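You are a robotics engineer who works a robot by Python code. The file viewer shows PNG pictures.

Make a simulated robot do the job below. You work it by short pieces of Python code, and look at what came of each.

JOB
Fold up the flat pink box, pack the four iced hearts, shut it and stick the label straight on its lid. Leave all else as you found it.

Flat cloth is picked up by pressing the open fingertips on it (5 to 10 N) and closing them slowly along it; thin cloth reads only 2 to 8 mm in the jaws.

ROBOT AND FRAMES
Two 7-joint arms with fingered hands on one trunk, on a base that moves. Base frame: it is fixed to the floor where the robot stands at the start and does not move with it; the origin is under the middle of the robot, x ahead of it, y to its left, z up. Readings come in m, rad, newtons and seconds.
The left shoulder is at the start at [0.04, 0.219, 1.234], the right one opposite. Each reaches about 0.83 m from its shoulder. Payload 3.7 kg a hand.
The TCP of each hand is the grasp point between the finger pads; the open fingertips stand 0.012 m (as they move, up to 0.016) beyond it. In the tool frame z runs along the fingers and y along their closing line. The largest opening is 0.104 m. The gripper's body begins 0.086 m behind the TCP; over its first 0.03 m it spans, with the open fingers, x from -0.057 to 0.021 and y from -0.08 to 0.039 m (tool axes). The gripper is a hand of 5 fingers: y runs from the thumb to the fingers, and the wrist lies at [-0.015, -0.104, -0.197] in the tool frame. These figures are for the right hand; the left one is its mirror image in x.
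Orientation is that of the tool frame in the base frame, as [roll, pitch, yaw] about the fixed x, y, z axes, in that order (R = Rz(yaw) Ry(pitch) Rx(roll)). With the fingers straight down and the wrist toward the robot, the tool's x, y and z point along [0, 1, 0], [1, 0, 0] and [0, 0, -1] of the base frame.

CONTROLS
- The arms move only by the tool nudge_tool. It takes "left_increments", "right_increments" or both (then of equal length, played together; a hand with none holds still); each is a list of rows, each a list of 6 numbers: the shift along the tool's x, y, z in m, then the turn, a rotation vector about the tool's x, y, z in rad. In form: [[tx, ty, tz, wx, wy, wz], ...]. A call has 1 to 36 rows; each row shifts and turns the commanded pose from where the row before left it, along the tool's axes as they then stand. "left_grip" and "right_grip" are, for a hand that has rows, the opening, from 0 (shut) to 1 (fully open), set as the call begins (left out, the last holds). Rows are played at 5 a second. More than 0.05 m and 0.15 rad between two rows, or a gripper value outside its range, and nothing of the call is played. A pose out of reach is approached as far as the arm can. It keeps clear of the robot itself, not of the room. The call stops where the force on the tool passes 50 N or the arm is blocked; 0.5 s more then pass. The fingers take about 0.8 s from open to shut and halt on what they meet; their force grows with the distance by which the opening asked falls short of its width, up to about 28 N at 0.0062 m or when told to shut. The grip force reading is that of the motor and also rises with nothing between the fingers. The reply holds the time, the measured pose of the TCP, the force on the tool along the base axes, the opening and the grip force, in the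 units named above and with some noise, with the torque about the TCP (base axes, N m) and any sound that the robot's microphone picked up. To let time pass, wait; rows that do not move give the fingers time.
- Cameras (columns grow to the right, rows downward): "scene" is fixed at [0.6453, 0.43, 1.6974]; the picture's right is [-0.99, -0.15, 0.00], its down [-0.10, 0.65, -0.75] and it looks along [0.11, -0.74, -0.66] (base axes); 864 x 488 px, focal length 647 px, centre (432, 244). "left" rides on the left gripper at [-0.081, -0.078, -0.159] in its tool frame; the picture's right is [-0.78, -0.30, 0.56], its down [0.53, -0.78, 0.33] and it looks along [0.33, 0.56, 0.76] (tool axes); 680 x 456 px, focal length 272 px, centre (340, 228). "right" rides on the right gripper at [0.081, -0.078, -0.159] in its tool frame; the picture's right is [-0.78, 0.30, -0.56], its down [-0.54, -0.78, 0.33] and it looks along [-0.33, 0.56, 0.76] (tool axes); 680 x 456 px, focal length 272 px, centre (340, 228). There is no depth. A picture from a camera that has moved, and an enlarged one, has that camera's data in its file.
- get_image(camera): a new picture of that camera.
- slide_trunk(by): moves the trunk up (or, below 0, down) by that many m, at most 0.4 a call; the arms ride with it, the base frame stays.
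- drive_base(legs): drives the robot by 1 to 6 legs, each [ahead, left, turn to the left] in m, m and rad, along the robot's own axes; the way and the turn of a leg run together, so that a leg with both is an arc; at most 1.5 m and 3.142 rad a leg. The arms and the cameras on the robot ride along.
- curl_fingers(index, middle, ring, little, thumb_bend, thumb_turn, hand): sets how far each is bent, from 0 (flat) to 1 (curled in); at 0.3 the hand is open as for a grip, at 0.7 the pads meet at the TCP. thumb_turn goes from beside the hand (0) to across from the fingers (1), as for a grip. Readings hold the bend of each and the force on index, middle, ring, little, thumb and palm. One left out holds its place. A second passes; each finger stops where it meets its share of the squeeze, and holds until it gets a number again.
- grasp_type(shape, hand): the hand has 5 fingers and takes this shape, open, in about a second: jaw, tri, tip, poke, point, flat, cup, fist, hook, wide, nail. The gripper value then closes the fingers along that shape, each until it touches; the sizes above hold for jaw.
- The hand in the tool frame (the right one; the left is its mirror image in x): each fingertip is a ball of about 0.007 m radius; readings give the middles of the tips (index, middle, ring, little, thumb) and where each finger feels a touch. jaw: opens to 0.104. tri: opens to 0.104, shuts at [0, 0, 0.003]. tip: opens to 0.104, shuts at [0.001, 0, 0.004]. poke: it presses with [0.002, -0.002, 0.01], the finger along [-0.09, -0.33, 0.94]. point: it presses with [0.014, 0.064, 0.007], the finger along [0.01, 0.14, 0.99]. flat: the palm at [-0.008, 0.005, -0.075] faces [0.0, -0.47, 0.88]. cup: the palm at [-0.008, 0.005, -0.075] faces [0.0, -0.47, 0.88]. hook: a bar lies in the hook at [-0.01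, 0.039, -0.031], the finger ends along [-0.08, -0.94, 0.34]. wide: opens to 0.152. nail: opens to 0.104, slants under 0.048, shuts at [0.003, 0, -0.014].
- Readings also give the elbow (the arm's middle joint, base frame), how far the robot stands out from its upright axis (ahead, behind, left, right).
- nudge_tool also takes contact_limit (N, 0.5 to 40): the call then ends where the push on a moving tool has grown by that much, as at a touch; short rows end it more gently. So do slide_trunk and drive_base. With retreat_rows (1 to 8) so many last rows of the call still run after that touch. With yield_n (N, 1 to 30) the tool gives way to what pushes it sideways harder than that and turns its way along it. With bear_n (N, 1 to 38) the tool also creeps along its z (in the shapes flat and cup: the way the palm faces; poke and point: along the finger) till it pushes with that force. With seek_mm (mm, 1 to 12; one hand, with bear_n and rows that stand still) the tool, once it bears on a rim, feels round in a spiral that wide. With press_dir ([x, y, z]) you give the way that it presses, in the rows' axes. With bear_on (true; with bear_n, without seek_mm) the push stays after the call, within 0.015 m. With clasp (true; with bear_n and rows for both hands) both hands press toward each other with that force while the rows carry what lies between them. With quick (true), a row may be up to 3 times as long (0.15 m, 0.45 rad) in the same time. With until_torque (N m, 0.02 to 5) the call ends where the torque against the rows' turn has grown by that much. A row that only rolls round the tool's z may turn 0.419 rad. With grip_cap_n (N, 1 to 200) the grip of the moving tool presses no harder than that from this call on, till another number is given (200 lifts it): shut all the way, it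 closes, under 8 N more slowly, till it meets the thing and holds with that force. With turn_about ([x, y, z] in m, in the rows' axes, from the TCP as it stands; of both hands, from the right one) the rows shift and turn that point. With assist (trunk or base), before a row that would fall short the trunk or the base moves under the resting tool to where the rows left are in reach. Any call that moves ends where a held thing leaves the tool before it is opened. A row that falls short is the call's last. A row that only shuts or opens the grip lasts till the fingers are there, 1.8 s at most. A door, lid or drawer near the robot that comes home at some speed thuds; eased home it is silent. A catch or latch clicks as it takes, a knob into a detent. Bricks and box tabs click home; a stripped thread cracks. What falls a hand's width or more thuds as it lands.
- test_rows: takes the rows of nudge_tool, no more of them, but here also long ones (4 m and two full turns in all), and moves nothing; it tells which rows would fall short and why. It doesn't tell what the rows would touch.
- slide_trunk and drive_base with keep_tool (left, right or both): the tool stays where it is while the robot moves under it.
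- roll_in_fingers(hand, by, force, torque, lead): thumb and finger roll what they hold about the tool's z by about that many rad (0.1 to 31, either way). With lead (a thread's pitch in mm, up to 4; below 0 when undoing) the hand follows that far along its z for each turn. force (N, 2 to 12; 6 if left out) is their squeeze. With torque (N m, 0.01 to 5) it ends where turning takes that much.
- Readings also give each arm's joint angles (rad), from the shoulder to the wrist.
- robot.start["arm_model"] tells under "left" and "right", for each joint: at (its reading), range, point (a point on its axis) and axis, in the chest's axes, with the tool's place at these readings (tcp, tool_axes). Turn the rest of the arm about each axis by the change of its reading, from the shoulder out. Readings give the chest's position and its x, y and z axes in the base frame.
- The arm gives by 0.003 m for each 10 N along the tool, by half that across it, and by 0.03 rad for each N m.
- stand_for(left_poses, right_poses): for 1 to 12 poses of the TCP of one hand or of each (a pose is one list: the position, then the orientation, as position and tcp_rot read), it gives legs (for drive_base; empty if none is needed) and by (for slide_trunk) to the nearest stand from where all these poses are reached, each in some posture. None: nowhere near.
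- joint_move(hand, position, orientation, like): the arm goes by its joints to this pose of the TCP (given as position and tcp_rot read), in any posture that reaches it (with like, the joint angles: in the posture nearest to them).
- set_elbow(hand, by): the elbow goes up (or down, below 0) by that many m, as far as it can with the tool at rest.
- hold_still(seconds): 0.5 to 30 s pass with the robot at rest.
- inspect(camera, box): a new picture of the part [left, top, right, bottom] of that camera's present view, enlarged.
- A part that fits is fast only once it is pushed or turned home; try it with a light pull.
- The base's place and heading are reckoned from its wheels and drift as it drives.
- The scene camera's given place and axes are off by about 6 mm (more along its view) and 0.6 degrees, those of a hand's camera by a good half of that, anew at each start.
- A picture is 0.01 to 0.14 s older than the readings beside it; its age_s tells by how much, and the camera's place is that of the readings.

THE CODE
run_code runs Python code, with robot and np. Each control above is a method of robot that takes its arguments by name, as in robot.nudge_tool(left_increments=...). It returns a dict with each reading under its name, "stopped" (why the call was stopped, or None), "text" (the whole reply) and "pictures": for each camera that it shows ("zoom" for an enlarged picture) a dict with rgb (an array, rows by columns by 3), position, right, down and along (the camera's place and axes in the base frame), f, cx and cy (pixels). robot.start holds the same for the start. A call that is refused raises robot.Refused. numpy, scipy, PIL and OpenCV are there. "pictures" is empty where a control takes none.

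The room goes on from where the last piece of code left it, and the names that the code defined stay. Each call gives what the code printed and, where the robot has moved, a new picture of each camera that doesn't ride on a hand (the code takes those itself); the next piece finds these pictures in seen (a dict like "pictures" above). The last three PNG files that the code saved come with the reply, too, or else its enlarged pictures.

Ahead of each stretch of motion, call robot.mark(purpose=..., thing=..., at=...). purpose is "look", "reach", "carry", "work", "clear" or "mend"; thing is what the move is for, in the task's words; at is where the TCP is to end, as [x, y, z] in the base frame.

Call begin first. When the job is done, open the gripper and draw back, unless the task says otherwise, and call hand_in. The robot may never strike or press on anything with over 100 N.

Request:
begin()

```text
The code runs in /workdir/runs/start0.
time_s: 0.0
left_position: [0.5155, 0.0145, 1.0043]
left_tcp_rot: [-3.14, -0.004, 1.57]
left_contact_force: [-0.4, 0.0, 0.3]
left_moment: [0.03, -0.01, 0.03]
left_gripper_width: 0.1036
left_grasp_force: 0.1
left_shape: jaw
left_bend: [0.3, 0.3, 0.3, 0.3, 0.3, 0.97]
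left_finger forces: [0.0, 0.1, 0.0, 0.1, 0.0, 0.0]
left_fingertips: [[-0.006, 0.0589, 0.0029], [0.0108, 0.0589, 0.0044], [0.0278, 0.06, -0.0009], [0.0422, 0.0563, -0.0188], [-0.0002, -0.0595, 0.0017]]
left_joint angles: [1.147, 0.309, -1.164, 1.784, 0.583, -1.693, 1.185]
left_elbow: [0.3226, 0.2963, 1.1174]
right_position: [0.3722, -0.3949, 0.9757]
right_tcp_rot: [-3.14, -0.001, 1.57]
right_contact_force: [0.2, 0.4, 0.2]
right_moment: [0.01, 0.01, 0.03]
right_gripper_width: 0.1033
right_grasp_force: 0.1
right_shape: jaw
right_bend: [0.3, 0.3, 0.3, 0.3, 0.3, 0.97]
right_finger forces: [0.0, 0.0, 0.1, 0.1, 0.0, 0.0]
right_fingertips: [[0.0065, 0.0582, 0.0031], [-0.0109, 0.0592, 0.0035], [-0.0279, 0.0585, -0.0001], [-0.0437, 0.0572, -0.0195], [0.0001, -0.0584, 0.0019]]
right_joint angles: [-0.073, 0.648, 0.501, 2.251, 0.799, -1.669, 0.082]
right_elbow: [0.0398, -0.4166, 0.9869]
trunk travel left (down, up): [-0.471, 0.0]
robot x, y, heading: [-0.0004, -0.0003, 0.002]
stands out: [0.591, 0.288, 0.363, 0.493]
chest position: [0.0023, -0.001, 1.2337]
chest axes: [[1.0, 0.0, -0.0019], [0.0, 1.0, 0.0014], [0.0019, -0.0014, 1.0]]
at 0 s; pictures: scene
```

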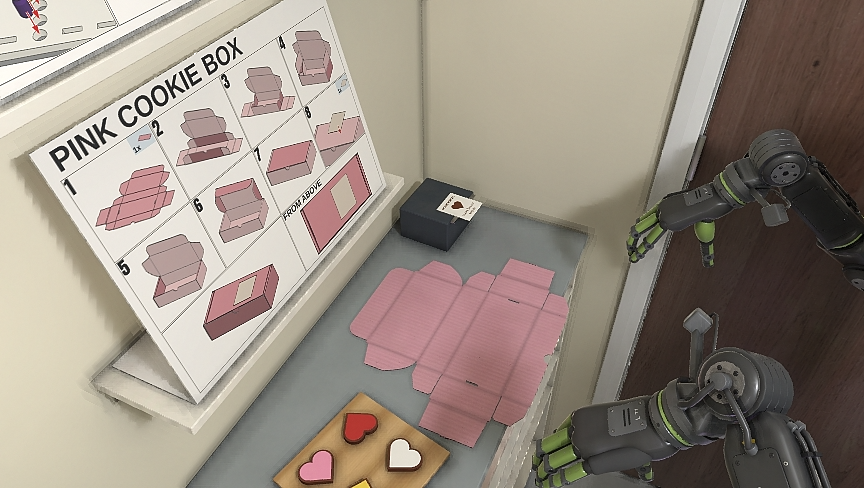

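```python
from PIL import Image
import json
print({k:v for k,v in robot.start.items() if k not in ('pictures','text')})
p=robot.start['pictures']['scene']
print({k:v for k,v in p.items() if k!='rgb'})
r=robot.inspect(camera='scene',box=[20,0,420,410])
Image.fromarray(r['pictures']['zoom']['rgb']).save('a.png')
print(r['text'])
r=robot.inspect(camera='scene',box=[330,230,600,470])
Image.fromarray(r['pictures']['zoom']['rgb']).save('b.png')
print(r['text'])
```

```text
{'stopped': None, 'time_s': 0.0, 'left_position': [0.5155, 0.0145, 1.0043], 'left_tcp_rot': [-3.14, -0.004, 1.57], 'left_contact_force': [-0.4, 0.0, 0.3], 'left_moment': [0.03, -0.01, 0.03], 'left_gripper_width': 0.1036, 'left_grasp_force': 0.1, 'left_shape': 'jaw', 'left_bend': [0.3, 0.3, 0.3, 0.3, 0.3, 0.97], 'left_finger forces': [0.0, 0.1, 0.0, 0.1, 0.0, 0.0], 'left_fingertips': [[-0.006, 0.0589, 0.0029], [0.0108, 0.0589, 0.0044], [0.0278, 0.06, -0.0009], [0.0422, 0.0563, -0.0188], [-0.0002, -0.0595, 0.0017]], 'left_joint angles': [1.147, 0.309, -1.164, 1.784, 0.583, -1.693, 1.185], 'left_elbow': [0.3226, 0.2963, 1.1174], 'right_position': [0.3722, -0.3949, 0.9757], 'right_tcp_rot': [-3.14, -0.001, 1.57], 'right_contact_force': [0.2, 0.4, 0.2], 'right_moment': [0.01, 0.01, 0.03], 'right_gripper_width': 0.1033, 'right_grasp_force': 0.1, 'right_shape': 'jaw', 'right_bend': [0.3, 0.3, 0.3, 0.3, 0.3, 0.97], 'right_finger forces': [0.0, 0.0, 0.1, 0.1, 0.0, 0.0], 'right_fingertips': [[0.0065, 0.0582, 0.0031], [-0.0109, 0.0592, 0.0035], [-0.0279, 0.0585, -0.0001], [-0.0437, 0.0572, -0.0195], [0.0001, -0.0584, 0.0019]], 'right_joint angles': [-0.073, 0.648, 0.501, 2.251, 0.799, -1.669, 0.082], 'right_elbow': [0.0398, -0.4166, 0.9869], 'trunk travel left (down, up)': [-0.471, 0.0], 'robot x, y, heading': [-0.0004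, -0.0003, 0.002], 'stands out': [0.591, 0.288, 0.363, 0.493], 'chest position': [0.0023, -0.001, 1.2337], 'chest axes': [[1.0, 0.0, -0.0019], [0.0, 1.0, 0.0014], [0.0019, -0.0014, 1.0]], 'arm_model': {'left': {'at': [1.14755, 0.3098, -1.16431, 1.78338, 0.58346, -1.69245, 1.18473], 'range': [[-1.15192, 2.96706], [-0.40143, 2.56563], [-2.56563, 2.56563], [0.03491, 2.51327], [-2.86234, 2.86234], [-2.00713, 2.00713], [-3.00197, 3.00197]], 'point': [[0.0376, 0.1523, 0.0005], [0.0376, 0.2209, 0.0004], [0.1203, 0.2498, -0.0368], [0.3216, 0.2999, -0.1184], [0.3614, 0.216, -0.0946], [0.4061, 0.0331, -0.0301], [0.4393, 0.033, -0.0739]], 'axis': [[0.0, -1.0, 0.0014], [0.409, 0.0013, 0.9125], [-0.8691, -0.3043, 0.39], [-0.2657, -0.3778, -0.887], [-0.2245, 0.919, -0.3242], [-0.7383, -0.3775, -0.5589], [-0.6041, 0.0015, 0.7969]], 'slides': [False, False, False, False, False, False, False], 'tcp': [0.5111, 0.0177, -0.227], 'tool_axes': [[0.0, 1.0, -0.0018], [1.0, 0.0, 0.0028], [0.0028, -0.0018, -1.0]]}, 'right': {'at': [-0.07295, 0.64717, 0.50004, 2.2513, 0.80006, -1.66801, 0.08221], 'range': [[-1.15192, 2.96706], [-0.40143, 2.56563], [-2.56563, 2.56563], [0.03491, 2.51327], [-2.86234, 2.86234], [-2.00713, 2.00713], [-3.00197, 3.00197]], 'point': [[0.0376, -0.1489, 0.0009], [0.0376, -0.2174, 0.001], [0.0322, -0.2749, -0.0747], [0.0376, -0.4167, -0.2466], [0.1166, -0.4231, -0.1928], [0.2623, -0.4066, -0.0581], [0.2955, -0.4066, -0.102]], 'axis': [[0.0, -1.0, 0.0014], [-0.9975, 0.0001, 0.0709], [-0.0566, -0.6041, -0.7949], [-0.4407, -0.6993, 0.5628], [0.7319, 0.083, 0.6763], [0.0657, -0.9965, 0.0511], [0.604, -0.001, -0.797]], 'slides': [False, False, False, False, False, False, False], 'tcp': [0.3673, -0.3919, -0.2551], 'tool_axes': [[-0.0003, 1.0, -0.0015], [1.0, 0.0003, 0.0027], [0.0027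, -0.0015, -1.0]]}}}
{'position': array([0.6453, 0.43  , 1.6974]), 'right': array([-0.9884, -0.1517,  0.    ]), 'down': array([-0.1003,  0.6537, -0.7501]), 'along': array([ 0.1138, -0.7414, -0.6613]), 'f': 646.6, 'cx': 432.0, 'cy': 244.0, 'age_s': 0.037}
1.19 times; it has an f, cx and cy of its own
2.03 times; it has an f, cx and cy of its own
at 0 s; pictures: a.png, b.png
```

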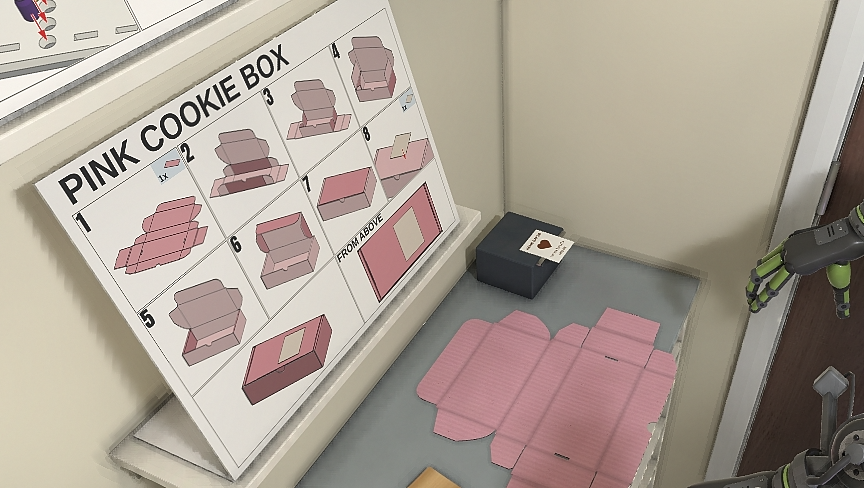

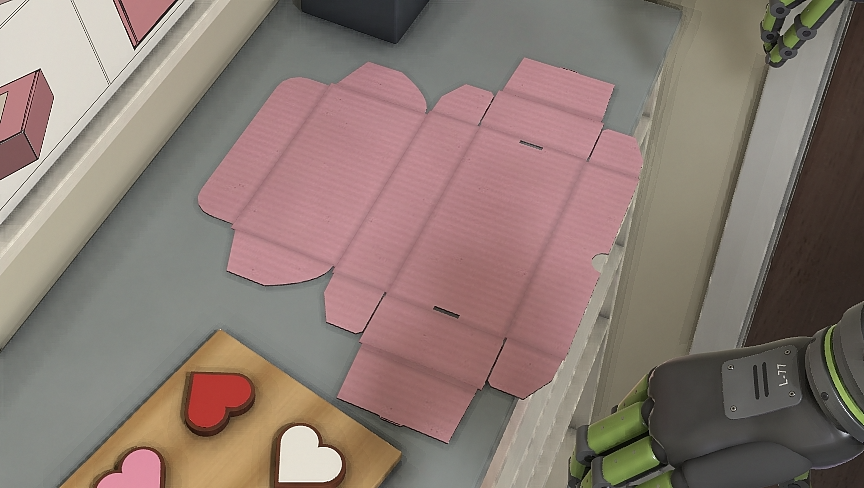

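```python
def save(im,name,scale=1):
    I=Image.fromarray(np.asarray(im))
    if scale!=1: I=I.resize((int(I.width*scale),int(I.height*scale)),Image.LANCZOS)
    I.save(name)
def zoom(cam,box,name=None):
    r=robot.inspect(camera=cam,box=list(box))
    p=r['pictures']['zoom']
    if name: save(p['rgb'],name)
    return p
z1=zoom('scene',[70,90,260,240],'a.png')
z2=zoom('scene',[200,20,370,180],'b.png')
z3=zoom('scene',[120,160,300,350],'c.png')
```

```text
at 0 s; pictures: a.png, b.png, c.png
```

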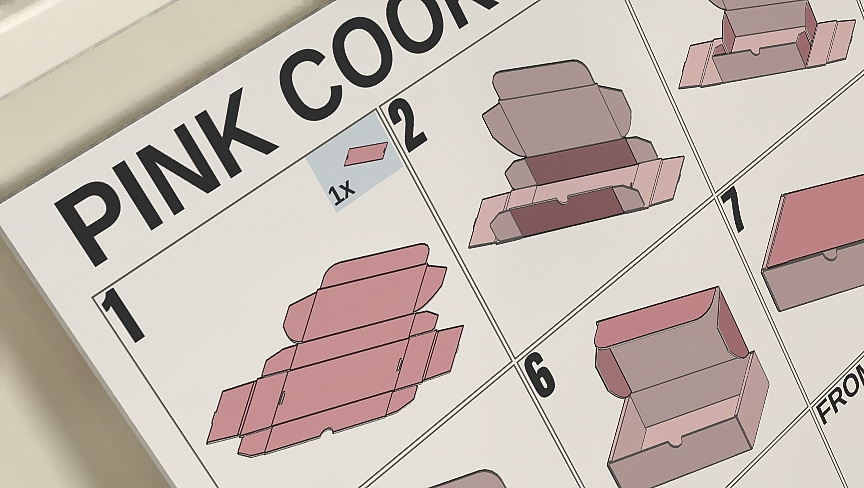

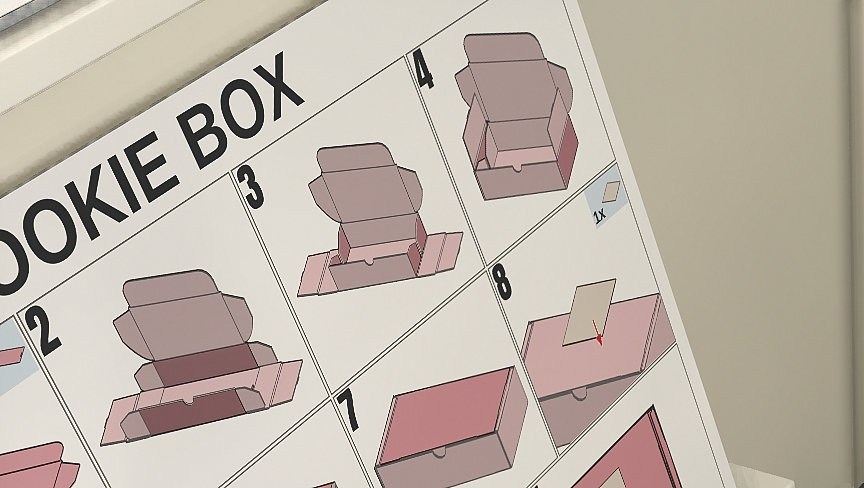

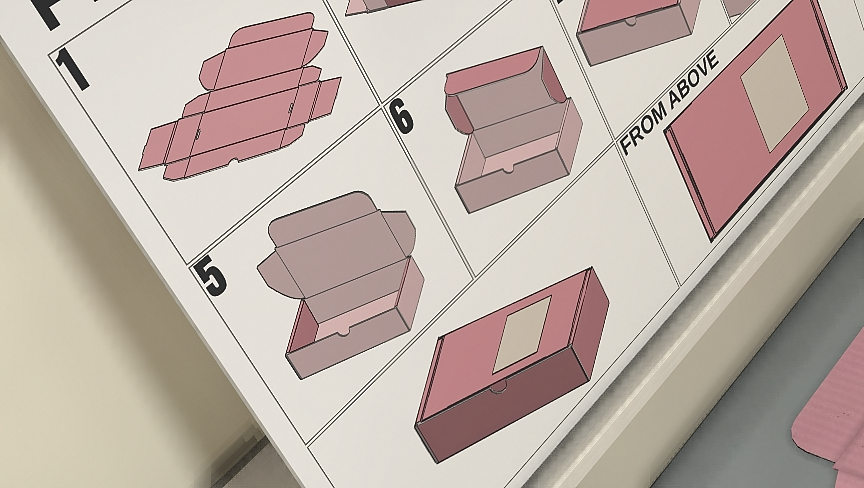

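```python
def img(cam,name=None,scale=1):
    r=robot.get_image(camera=cam)
    p=r['pictures'][cam]
    if name: save(p['rgb'],name,scale)
    return p
L0=img('left','a.png',1.5)
R0=img('right','b.png',1.5)
z3=zoom('scene',[255,70,385,260],'c.png')
for p in (L0,R0): print({k:v for k,v in p.items() if k!='rgb'})
```

```text
{'position': array([ 0.4369, -0.0657,  1.1624]), 'right': array([-0.2966, -0.7755, -0.5573]), 'down': array([-0.7767,  0.5355, -0.3317]), 'along': array([ 0.5557,  0.3345, -0.7611]), 'f': 272.2, 'cx': 340.0, 'cy': 228.0, 'age_s': 0.045}
{'position': array([ 0.2912, -0.3133,  1.1338]), 'right': array([ 0.2963, -0.7763,  0.5564]), 'down': array([-0.7775, -0.5344, -0.3315]), 'along': array([ 0.5547, -0.3343, -0.7619]), 'f': 272.2, 'cx': 340.0, 'cy': 228.0, 'age_s': 0.049}
at 0 s; pictures: a.png, b.png, c.png
```

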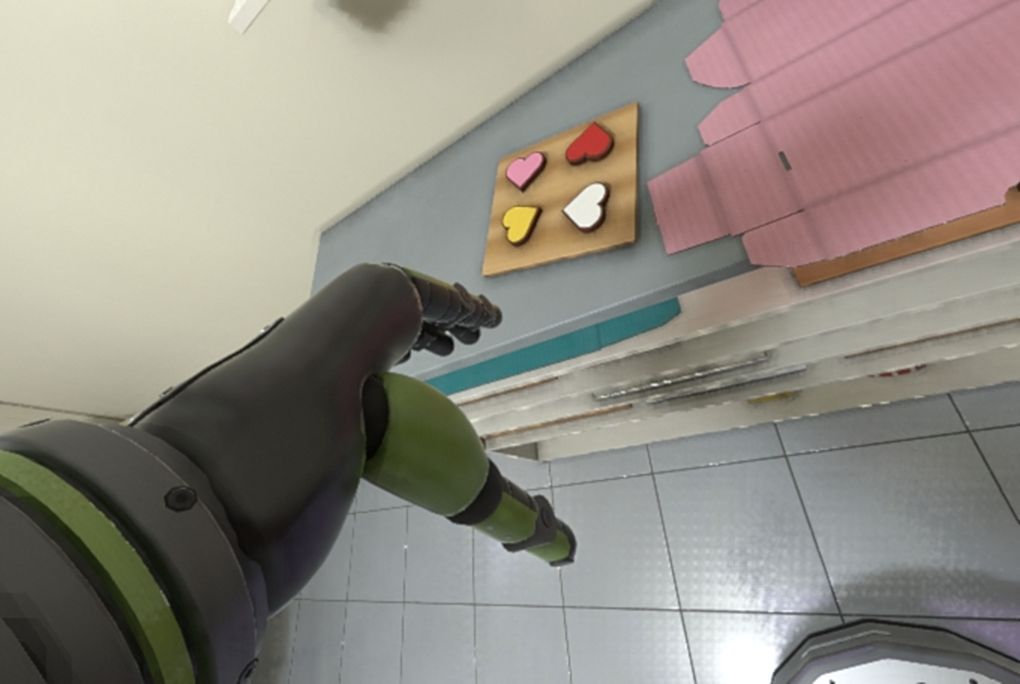

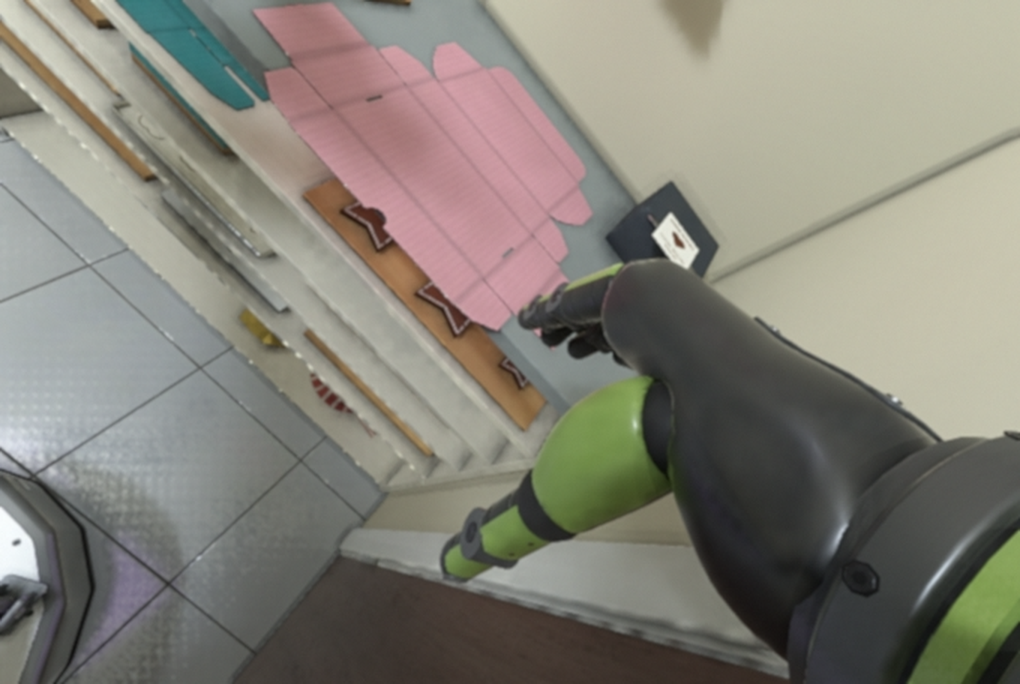

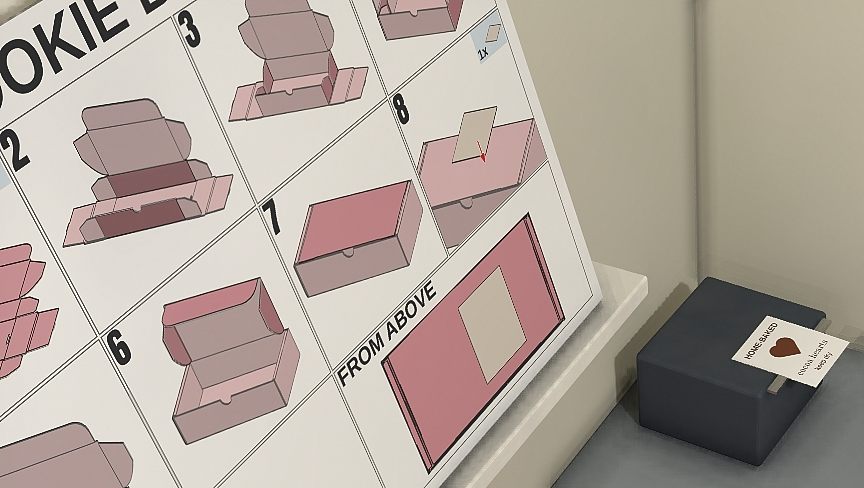

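```python
S0=img('scene')
zs1=zoom('scene',[430,245,590,345],'a.png')
zs2=zoom('scene',[400,355,560,455],'b.png')
zs3=zoom('scene',[330,250,500,385],'c.png')
for p in (zs1,zs2,zs3): print({k:v for k,v in p.items() if k!='rgb'}, p['rgb'].shape)
```

```text
{'position': array([0.6453, 0.43  , 1.6974]), 'right': array([-0.9884, -0.1517,  0.    ]), 'down': array([-0.1003,  0.6537, -0.7501]), 'along': array([ 0.1138, -0.7414, -0.6613]), 'f': 3155.4, 'cx': 51.4, 'cy': -4.9, 'age_s': 0.037} (488, 864, 3)
{'position': array([0.6453, 0.43  , 1.6974]), 'right': array([-0.9884, -0.1517,  0.    ]), 'down': array([-0.1003,  0.6537, -0.7501]), 'along': array([ 0.1138, -0.7414, -0.6613]), 'f': 3155.4, 'cx': 197.8, 'cy': -541.7, 'age_s': 0.037} (488, 864, 3)
{'position': array([0.6453, 0.43  , 1.6974]), 'right': array([-0.9884, -0.1517,  0.    ]), 'down': array([-0.1003,  0.6537, -0.7501]), 'along': array([ 0.1138, -0.7414, -0.6613]), 'f': 2337.3, 'cx': 493.5, 'cy': -21.7, 'age_s': 0.037} (488, 864, 3)
at 0 s; pictures: a.png, b.png, c.png
```

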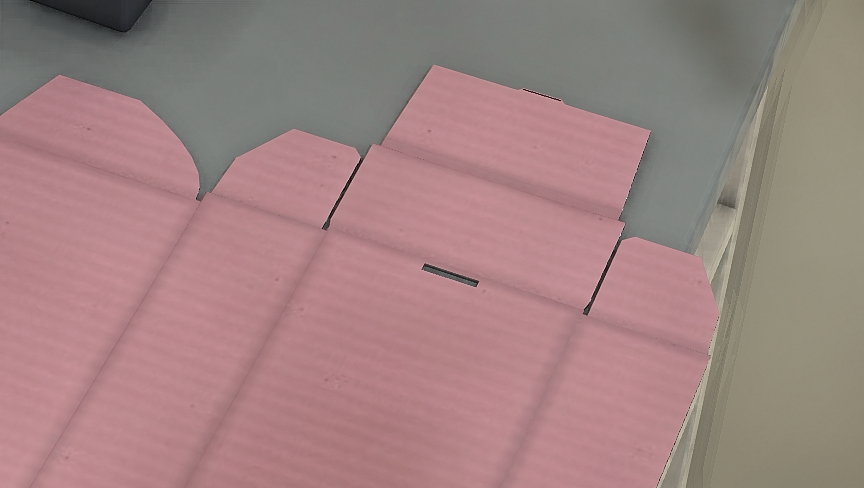

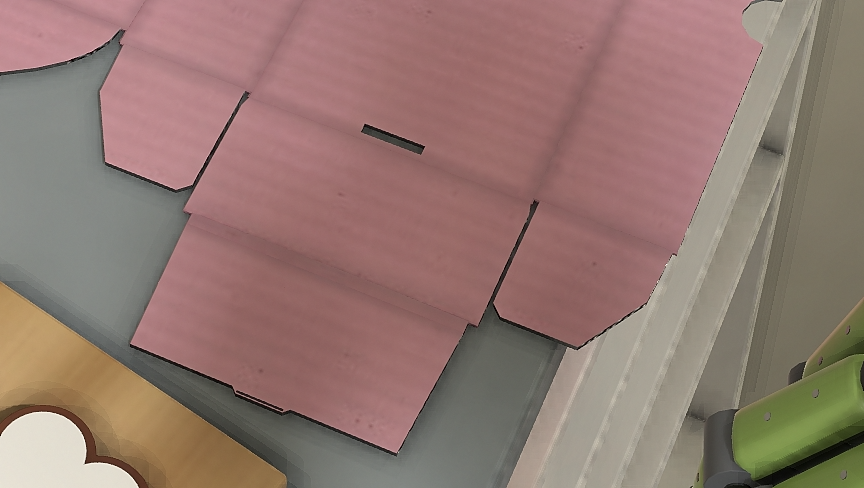

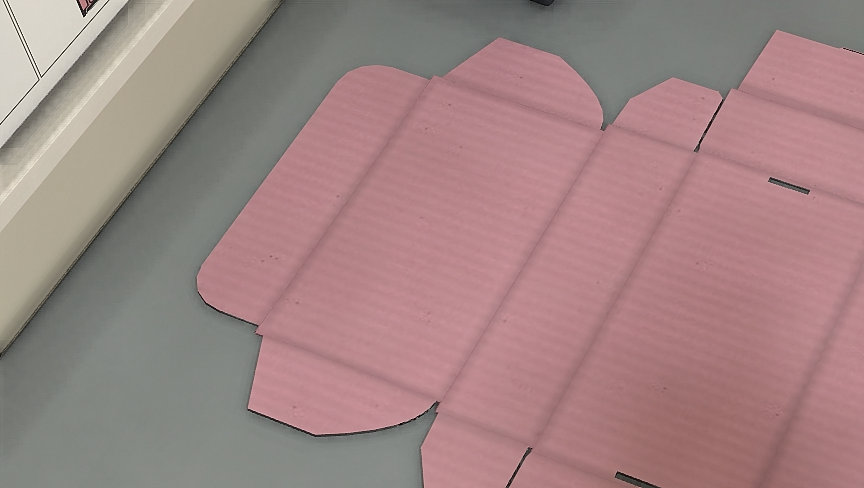

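```python
zl1=zoom('left',[420,0,680,200],'a.png')
zr1=zoom('right',[150,0,410,240],'b.png')
zr2=zoom('right',[390,110,500,200],'c.png')
for p in (zl1,zr1,zr2): print({k:v for k,v in p.items() if k!='rgb'}, p['rgb'].shape)
```

```text
{'position': array([ 0.4369, -0.0657,  1.1624]), 'right': array([-0.2966, -0.7755, -0.5573]), 'down': array([-0.7767,  0.5355, -0.3317]), 'along': array([ 0.5557,  0.3345, -0.7611]), 'f': 620.6, 'cx': -95.2, 'cy': 519.8, 'age_s': 0.045} (456, 680, 3)
{'position': array([ 0.2912, -0.3133,  1.1338]), 'right': array([ 0.2963, -0.7763,  0.5564]), 'down': array([-0.7775, -0.5344, -0.3315]), 'along': array([ 0.5547, -0.3343, -0.7619]), 'f': 517.2, 'cx': 454.0, 'cy': 433.2, 'age_s': 0.049} (456, 680, 3)
{'position': array([ 0.2912, -0.3133,  1.1338]), 'right': array([ 0.2963, -0.7763,  0.5564]), 'down': array([-0.7775, -0.5344, -0.3315]), 'along': array([ 0.5547, -0.3343, -0.7619]), 'f': 1379.1, 'cx': -192.0, 'cy': 597.9, 'age_s': 0.049} (456, 680, 3)
at 0 s; pictures: a.png, b.png, c.png
```

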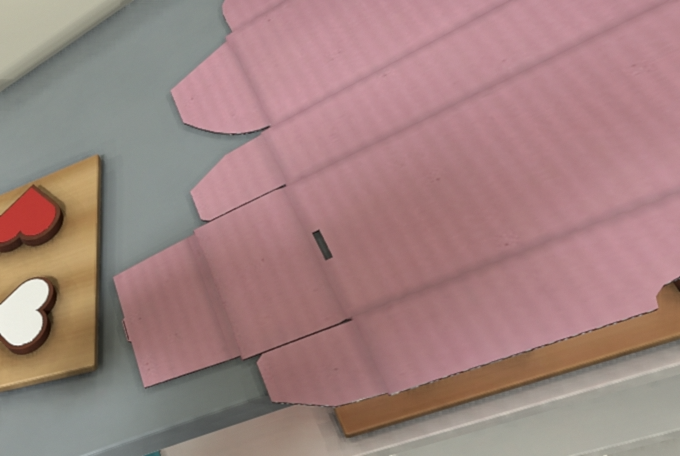

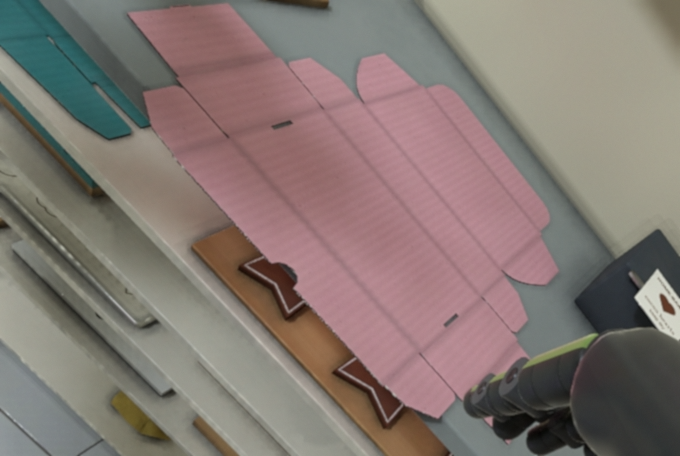

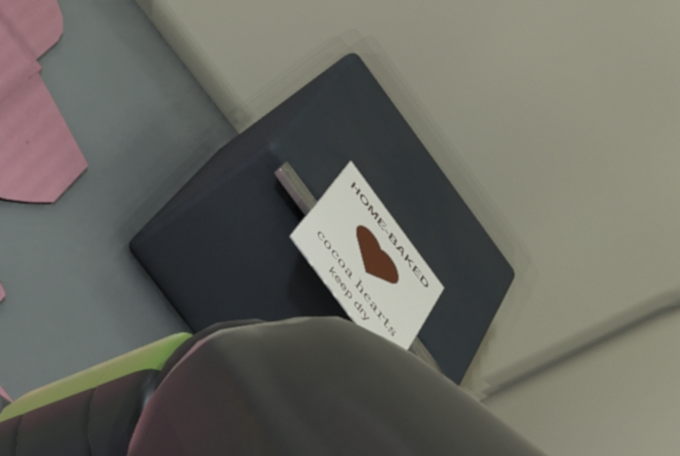

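```python
np.set_printoptions(precision=4,suppress=True,linewidth=150)
def ray(p,u,v):
    d=np.array(p['along'])+np.array(p['right'])*(u-p['cx'])/p['f']+np.array(p['down'])*(v-p['cy'])/p['f']
    return np.array(p['position'],float),d/np.linalg.norm(d)
def tri(*obs):
    A=np.zeros((3,3));b=np.zeros(3);rs=[]
    for p,u,v in obs:
        o,d=ray(p,u,v);M=np.eye(3)-np.outer(d,d);A+=M;b+=M@o;rs.append((o,M))
    X=np.linalg.solve(A,b)
    return X,np.array([np.linalg.norm(M@(X-o)) for o,M in rs])
def onz(p,u,v,z):
    o,d=ray(p,u,v);return o+d*(z-o[2])/d[2]
def proj(p,X):
    X=np.atleast_2d(X)-np.array(p['position'])
    z=X@np.array(p['along'])
    return np.c_[p['cx']+p['f']*(X@np.array(p['right']))/z,p['cy']+p['f']*(X@np.array(p['down']))/z]
pts={
'slotL':[(zs2,393,139),(zl1,322,245),(zr1,282,125)],
'slotR':[(zs1,450,275),(zr1,451,320)],
'FL':[(zs2,535,202),(zl1,350,320),(zr1,228,137)],
'BL':[(zs2,247,93),(zl1,286,185),(zr1,323,108)],
'FR':[(zs1,586,313),(zr1,420,354)],
'BR':[(zs1,325,228),(zr1,483,298)],
'inLf':[(zs2,398,452),(zl1,144,387),(zr1,128,13)],
'inLb':[(zs2,131,344),(zl1,114,277),(zr1,229,4)],
'lidL':[(zs3,438,402),(zl1,270,127),(zr1,363,102)],
'dustL':[(zs3,248,407),(zl1,171,91),(zr1,385,54)],
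'dustR':[(zs3,499,38),(zr1,558,269)],
}
for k,o in pts.items():
    X,e=tri(*o);print(k,X,e)
    if len(o)==3:
        print('    hands only',*tri(*o[1:]))
```

```text
slotL [ 0.677  -0.2133  0.8228] [0.0039 0.002  0.0029]
    hands only [ 0.6785 -0.2119  0.8194] [0.0011 0.0011]
slotR [ 0.6202 -0.4117  0.8217] [0.0029 0.0029]
FL [ 0.6277 -0.195   0.8226] [0.0043 0.0022 0.0031]
    hands only [ 0.629  -0.1934  0.8188] [0.0011 0.0011]
BL [ 0.7281 -0.2253  0.823 ] [0.0033 0.0013 0.0023]
    hands only [ 0.7286 -0.2241  0.8211] [0.0008 0.0008]
FR [ 0.5681 -0.4002  0.8209] [0.0032 0.0032]
BR [ 0.6698 -0.4309  0.821 ] [0.0021 0.0021]
inLf [ 0.6627 -0.0967  0.8244] [0.0034 0.0018 0.0033]
    hands only [ 0.6646 -0.0947  0.8207] [0.0017 0.0017]
inLb [ 0.7508 -0.1231  0.8235] [0.0027 0.001  0.0023]
    hands only [ 0.7517 -0.1219  0.8216] [0.001 0.001]
lidL [ 0.7744 -0.245   0.8232] [0.0034 0.0013 0.0022]
    hands only [ 0.7744 -0.2438  0.8217] [0.0006 0.0006]
dustL [ 0.8622 -0.2293  0.8232] [0.0027 0.0015 0.0015]
    hands only [ 0.8637 -0.2284  0.8212] [0.0002 0.0002]
dustR [ 0.7845 -0.4982  0.8235] [0.0021 0.0021]
at 0 s; pictures: none, as the robot has not moved
```

```python
from scipy.optimize import least_squares
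from scipy.spatial.transform import Rotation as Rot
import cv2
def camname(p):
    pos=np.array(p['position'])
    if pos[2]>1.6: return 0
    return 1 if pos[1]>-0.2 else 2
def adj(p,c):
    q=dict(p); R=Rot.from_rotvec(c[3:6]).as_matrix()
    q['position']=np.array(p['position'])+c[:3]
    for k in('right','down','along'): q[k]=R@np.array(p[k])
    return q
keys=list(pts)
def res(x):
    C=x[:18].reshape(3,6);z=x[18];P=x[19:].reshape(-1,2);r=[]
    for k,xy in zip(keys,P):
        X=np.r_[xy,z]
        for p,u,v in pts[k]:
            q=adj(p,C[camname(p)]);r+=list((proj(q,X)[0]-[u,v])/1.5)
    for i,s in enumerate([1,0.55,0.55]):
        r+=list(C[i,:3]/(0.004*s))+list(C[i,3:]/(0.006*s))
    return np.array(r)
x0=np.r_[np.zeros(18),0.822,np.concatenate([tri(*pts[k])[0][:2] for k in keys])]
s=least_squares(res,x0)
print(s.cost,s.x[:18].reshape(3,6),s.x[18])
cov=np.linalg.inv(s.jac.T@s.jac);print(np.sqrt(np.diag(cov))[18:23])
CS=s.x[:6].copy();ZB=s.x[18]
PB={k:xy for k,xy in zip(keys,s.x[19:].reshape(-1,2))};print(PB)
ctr=(PB['FL']+PB['BL']+PB['FR']+PB['BR'])/4
ev=(PB['FL']+PB['BL']-PB['FR']-PB['BR']);ev/=np.linalg.norm(ev)
yaw0=np.arctan2(-ev[0],ev[1]);print(ctr,np.degrees(yaw0))
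def ortho(p,ctr,yaw,z,ur,vr,res_=0.0005,grid=0.02):
    # picture: up=+u (ahead), left=+v
    us=np.arange(ur[1],ur[0],-res_);vs=np.arange(vr[1],vr[0],-res_)
    V,U=np.meshgrid(vs,us)
    c,s_=np.cos(yaw),np.sin(yaw)
    X=np.c_[(ctr[0]+c*U-s_*V).ravel(),(ctr[1]+s_*U+c*V).ravel(),np.full(U.size,z)]
    uv=proj(p,X).astype(np.float32)
    im=cv2.remap(np.ascontiguousarray(p['rgb']),uv[:,0].reshape(U.shape)-0.5,uv[:,1].reshape(U.shape)-0.5,cv2.INTER_CUBIC)
    if grid:
        for u in np.arange(np.ceil(ur[0]/grid)*grid,ur[1],grid):
            y=int(round((ur[1]-u)/res_));cv2.putText(im,'%d'%round(u*1000),(2,y+4),0,0.35,(255,255,0),1)
            for v in np.arange(np.ceil(vr[0]/grid)*grid,vr[1],grid):
                x=int(round((vr[1]-v)/res_));cv2.circle(im,(x,y),1,(0,0,255),-1)
        for v in np.arange(np.ceil(vr[0]/grid)*grid,vr[1],grid):
            x=int(round((vr[1]-v)/res_));cv2.putText(im,'%d'%round(v*1000),(x-12,12),0,0.35,(255,255,0),1)
    return im
zs=zoom('scene',[250,170,610,488])
save(ortho(adj(zs,CS),ctr,yaw0,ZB,(-0.16,0.36),(-0.36,0.44),0.0006),'a.png')
save(ortho(adj(S0,CS),(0,0),0,ZB,(0.45,1.1),(-0.8,0.2),0.001,0.05),'b.png')
```

```text
5.803285199473563 [[-0.0004  0.0022  0.0004  0.0022 -0.0002 -0.0049]
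 [-0.0021 -0.001   0.0004 -0.0015  0.0013  0.0012]
 [ 0.0022  0.0003 -0.0005  0.001   0.0006 -0.0013]] 0.8228792965993658
[0.0029 0.0024 0.002  0.0025 0.0026]
{'slotL': array([ 0.6749, -0.2128]), 'slotR': array([ 0.617 , -0.4084]), 'FL': array([ 0.6258, -0.1945]), 'BL': array([ 0.7259, -0.2249]), 'FR': array([ 0.5654, -0.3964]), 'BR': array([ 0.6661, -0.4267]), 'inLf': array([ 0.6616, -0.0965]), 'inLb': array([ 0.7492, -0.1226]), 'lidL': array([ 0.7721, -0.2448]), 'dustL': array([ 0.8597, -0.229 ]), 'dustR': array([ 0.7805, -0.4961])}
[ 0.6458 -0.3106] -16.59602537989483
at 0 s; pictures: a.png, b.png
```

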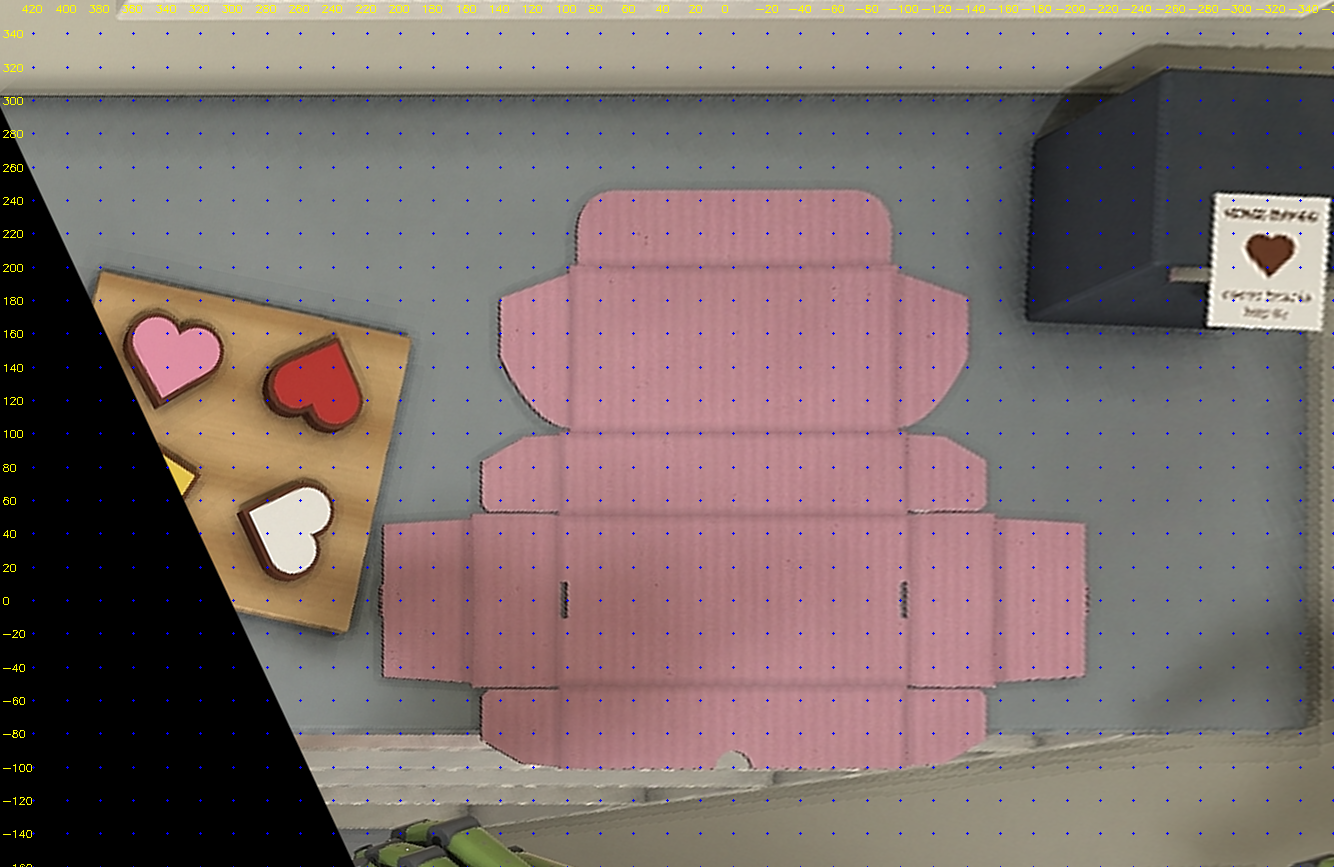

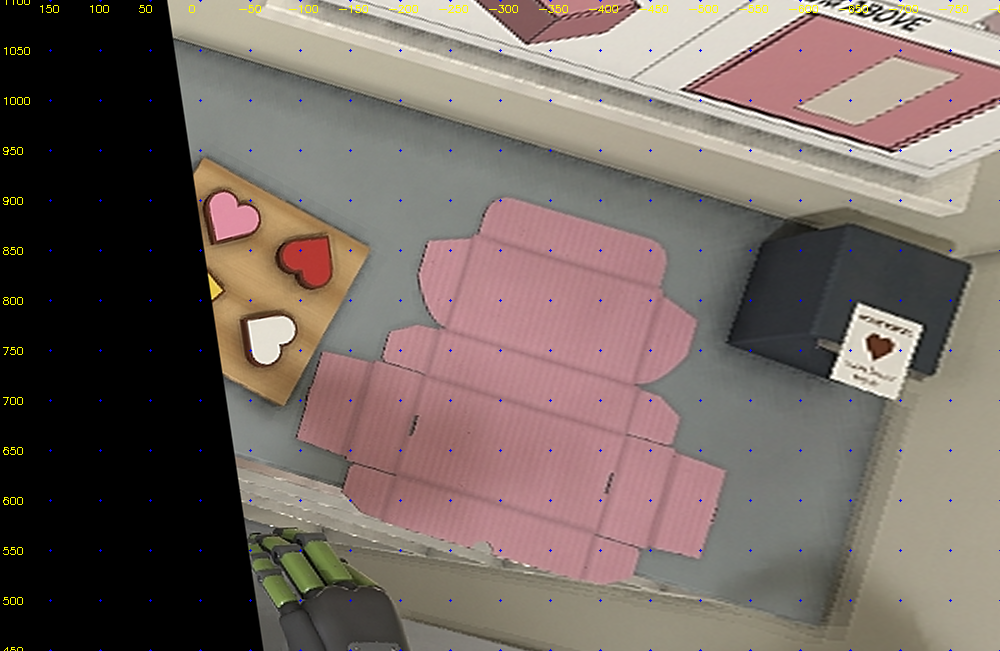

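```python
za=zoom('right',[280,330,380,400],'a.png')
zb=zoom('scene',[615,190,755,280],'b.png')
zc=zoom('scene',[520,390,690,488],'c.png')
```

```text
at 0 s; pictures: a.png, b.png, c.png
```

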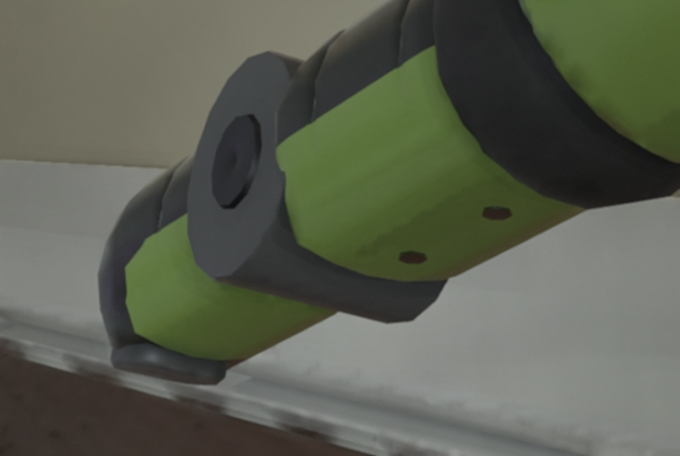

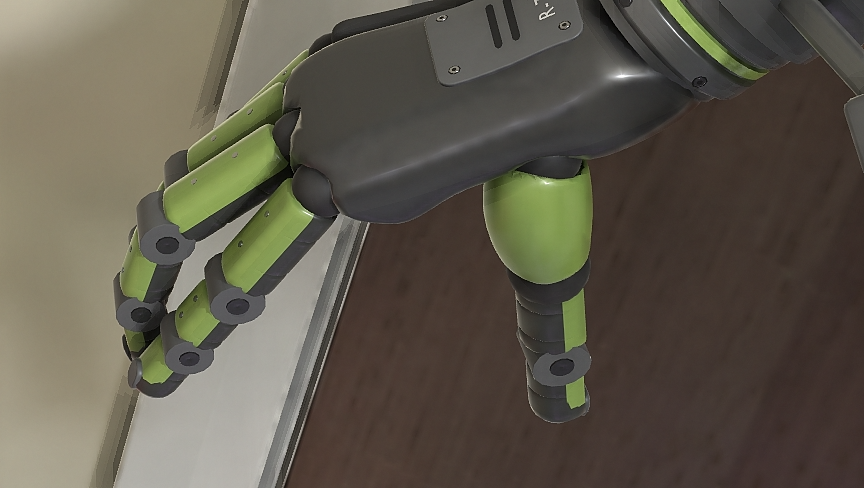

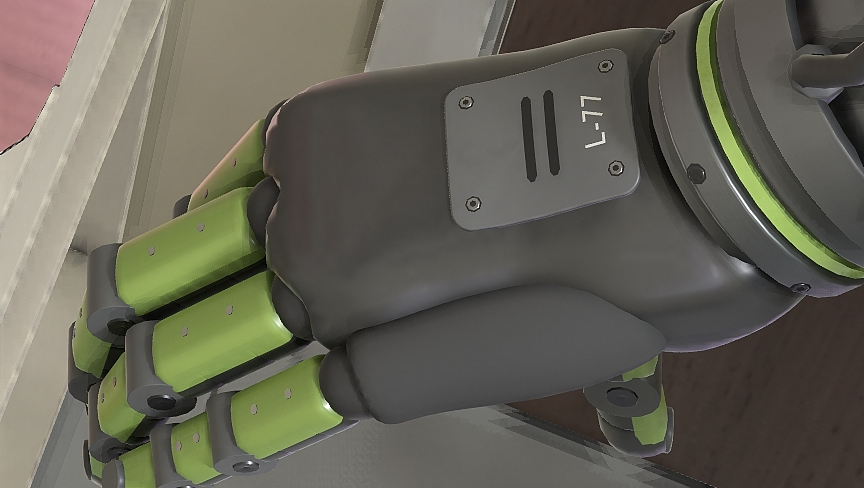

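```python
zd=zoom('scene',[380,160,520,260],'a.png')
ze=zoom('left',[60,0,260,130],'b.png')
zf=zoom('scene',[60,300,330,488],'c.png')
for p in (zd,ze,zf): print(p['f'],p['cx'],p['cy'])
```

```text
3155.4 344.2 409.9
925.5 952.0 775.2
1678.4 1047.2 -145.4
at 0 s; pictures: a.png, b.png, c.png
```

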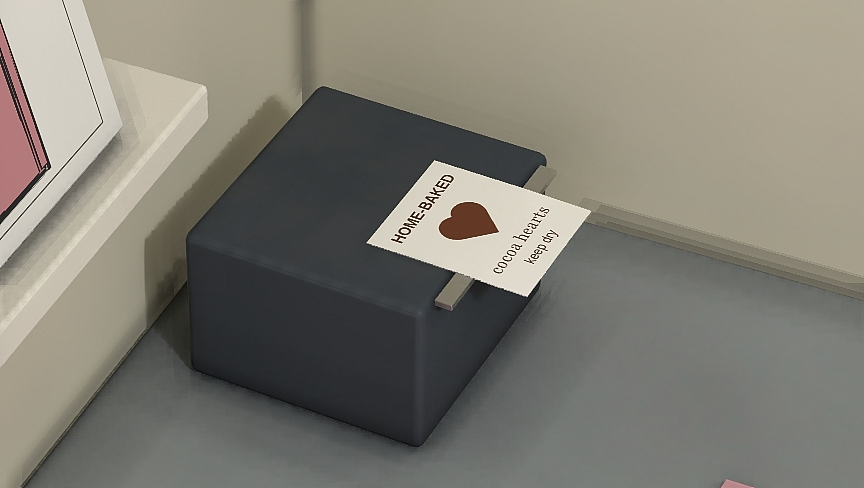

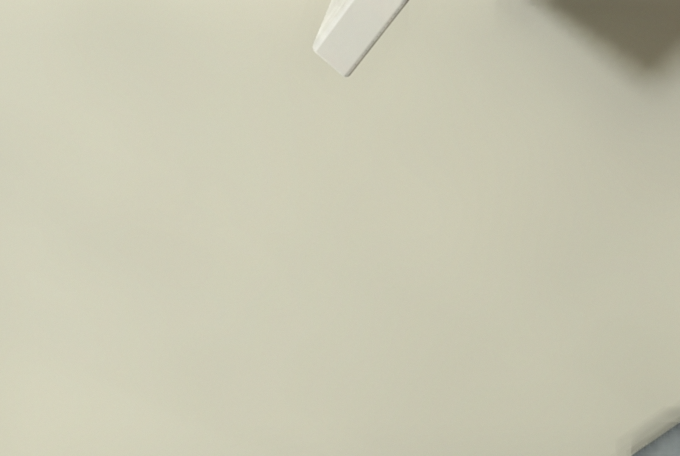

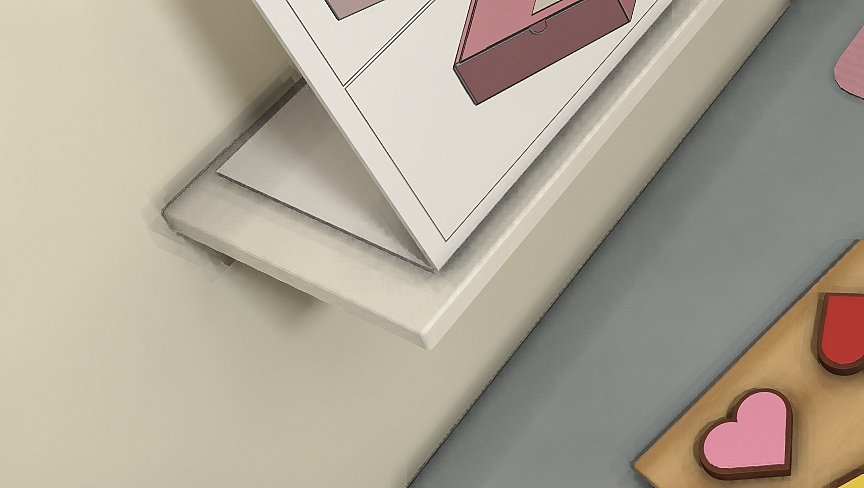

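```python
CL=s.x[6:12].copy();CR=s.x[12:18].copy()
Rb=Rot.from_euler('z',yaw0).as_matrix()
OB=np.r_[ctr,ZB]
def B(X): return (np.asarray(X)-OB)@Rb   # world -> box frame
def W(x): return OB+np.asarray(x,float)@Rb.T
S=lambda p:adj(p,CS);Lc=lambda p:adj(p,CL);Rc=lambda p:adj(p,CR)
def show(n,*o):
    X,e=tri(*o);print(n,B(X),e);return X
show('ledge corner low',(S(zf),429,349),(Lc(ze),347,77))
show('ledge corner top',(S(zf),423,333),(Lc(ze),313,48))
lab=[show('label back left',(S(zd),367,244),(Rc(zr2),351,161)),
show('label front left',(S(zd),527,297),(Rc(zr2),290,237)),
show('label back right',(S(zd),435,160),(Rc(zr2),444,287))]
print('label FR',B(onz(S(zd),591,208,np.mean([l[2] for l in lab]))))
show('disp top back left',(S(zd),188,238),(Rc(zr2),353,54))
show('disp top back right',(S(zd),320,87),(Rc(zr2),514,274))
show('disp bottom front left',(S(zd),418,446),(Rc(zr2),130,247))
show('bar left',(S(zd),444,305),(Rc(zr2),281,168))
# floor points
for n,u,v in [('doorframe',343,550),('shelf corner',388,492),('door',240,680),('wall',360,525),('shelf left',5,130),('base',93,600)]:
    print(n,B(onz(Rc(R0),u/1.5,v/1.5,0)),onz(Rc(R0),u/1.5,v/1.5,0))
for n,u,v in [('base',860,622),('base',772,675),('base',960,630),('shelf',540,460),('shelf',1015,382)]:
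    print(n,B(onz(Lc(L0),u/1.5,v/1.5,0)),onz(Lc(L0),u/1.5,v/1.5,0))
print('robot',B([0,0,0]),'elbow',B(robot.start['right_elbow']),'tcp',B(robot.start['right_position']))
save(ortho(Lc(L0),ctr,yaw0,ZB+0.015,(-0.16,0.36),(0.1,0.6),0.0006),'a.png')
```

```text
ledge corner low [0.1684 0.4798 0.2828] [0.0004 0.0004]
ledge corner top [0.1675 0.4798 0.2955] [0.0009 0.0009]
label back left [ 0.205  -0.204   0.0749] [0.0008 0.0008]
label front left [ 0.1334 -0.2014  0.0735] [0.0005 0.0005]
label back right [ 0.2022 -0.2663  0.0756] [0.0005 0.0005]
label FR [ 0.1309 -0.2638  0.0747]
disp top back left [ 0.2745 -0.1798  0.072 ] [0.0007 0.0007]
disp top back right [ 0.2702 -0.297   0.0726] [0.0006 0.0006]
disp bottom front left [ 0.1686 -0.176   0.0003] [0.0004 0.0004]
bar left [ 0.1619 -0.1838  0.0725] [0.0005 0.0005]
doorframe [-0.2225 -0.3626 -0.8229] [ 0.329  -0.5946  0.    ]
shelf corner [-0.0596 -0.3555 -0.8229] [ 0.4871 -0.6343  0.    ]
door [-0.4979 -0.3711 -0.8229] [ 0.0626 -0.524   0.    ]
wall [-0.1597 -0.355  -0.8229] [ 0.3913 -0.6052  0.    ]
shelf left [-0.0625  0.8157 -0.8229] [0.8189 0.489  0.    ]
base [-0.5321 -0.0668 -0.8229] [ 0.1168 -0.2226  0.    ]
base [-0.4569  0.1469 -0.8229] [ 0.2499 -0.0393  0.    ]
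base [-0.5534  0.3265 -0.8229] [0.2087 0.1603 0.    ]
base [-0.4642  0.0066 -0.8229] [ 0.2028 -0.1717  0.    ]
shelf [-0.0497  0.8218 -0.8229] [0.8329 0.4912 0.    ]
shelf [-0.0594 -0.2333 -0.8229] [ 0.5223 -0.5172  0.    ]
robot [-0.7076  0.1132 -0.8229] elbow [-0.5505 -0.2747  0.164 ] tcp [-0.2381 -0.1589  0.1528]
at 0 s; pictures: a.png
```

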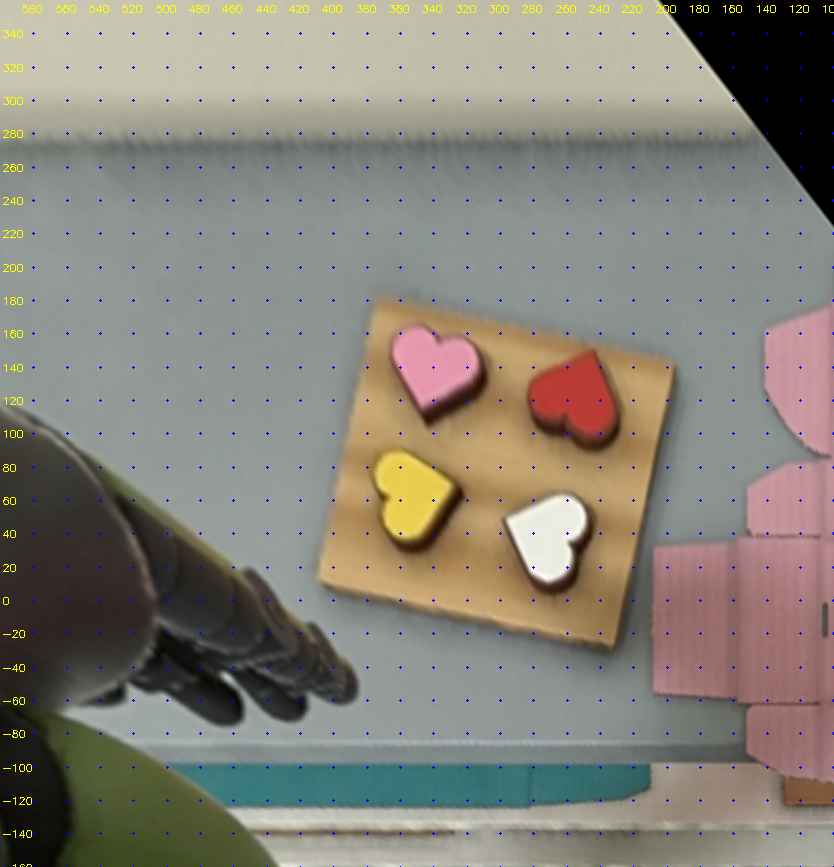

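```python
def RT(rpy): return Rot.from_euler('xyz',rpy).as_matrix()
st=robot.start
Rr=RT(st['right_tcp_rot']);pr=np.array(st['right_position'])
def toolpt(p,u,v,xt,R=Rr,p0=pr):
    o,d=ray(p,u,v);o=R.T@(o-p0);d=R.T@d
    return o+d*(xt-o[0])/d[0]
for n,u,v,xt in [('tip',153,378,0.006),('DIP',188,358,0.014),('PIP',237,307,0.016),('MCP',315,195,0.010),('midPIP',167,245,-0.003),('midDIP',140,315,-0.003),('midMCP',297,135,-0.011),('nail',133,387,0.006),
   ('thtip',558,402,0),('thIP',562,367,0.008),('thMP',550,285,0),('thbase',540,180,0),('wrist',690,0,-0.015),('back',400,25,-0.015),('knuck',290,75,-0.015)]:
    print(n,toolpt(S(zb),u,v,xt))
print(proj(S(zb),pr+np.array(st['right_fingertips'])@Rr.T))
print(proj(Rc(R0),pr+np.array(st['right_fingertips'])@Rr.T)*1.5)
zg=zoom('scene',[600,90,864,300],'a.png')
zh=zoom('scene',[520,290,864,488],'b.png')
```

```text
tip [0.006  0.0592 0.0041]
DIP [ 0.014   0.0528 -0.0123]
PIP [ 0.016   0.0438 -0.0356]
MCP [ 0.01    0.0299 -0.0752]
midPIP [-0.003   0.0634 -0.0411]
midDIP [-0.003   0.0656 -0.0128]
midMCP [-0.011   0.0337 -0.0802]
nail [0.006  0.0642 0.0085]
thtip [-0.     -0.0604  0.0033]
thIP [ 0.008  -0.0546 -0.0176]
thMP [ 0.     -0.0459 -0.0418]
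thbase [ 0.     -0.0328 -0.0802]
wrist [-0.015  -0.0604 -0.1362]
back [-0.015   0.0136 -0.1194]
knuck [-0.015   0.0393 -0.0985]
[[156.9818 376.9747]
 [148.6213 339.5354]
 [148.7773 294.7488]
 [161.6076 214.8732]
 [552.5446 398.0679]]
[[527.9327 318.1229]
 [551.4868 334.1419]
 [577.3196 348.9987]
 [621.9883 354.8221]
 [461.6161 547.4226]]
at 0 s; pictures: a.png, b.png
```

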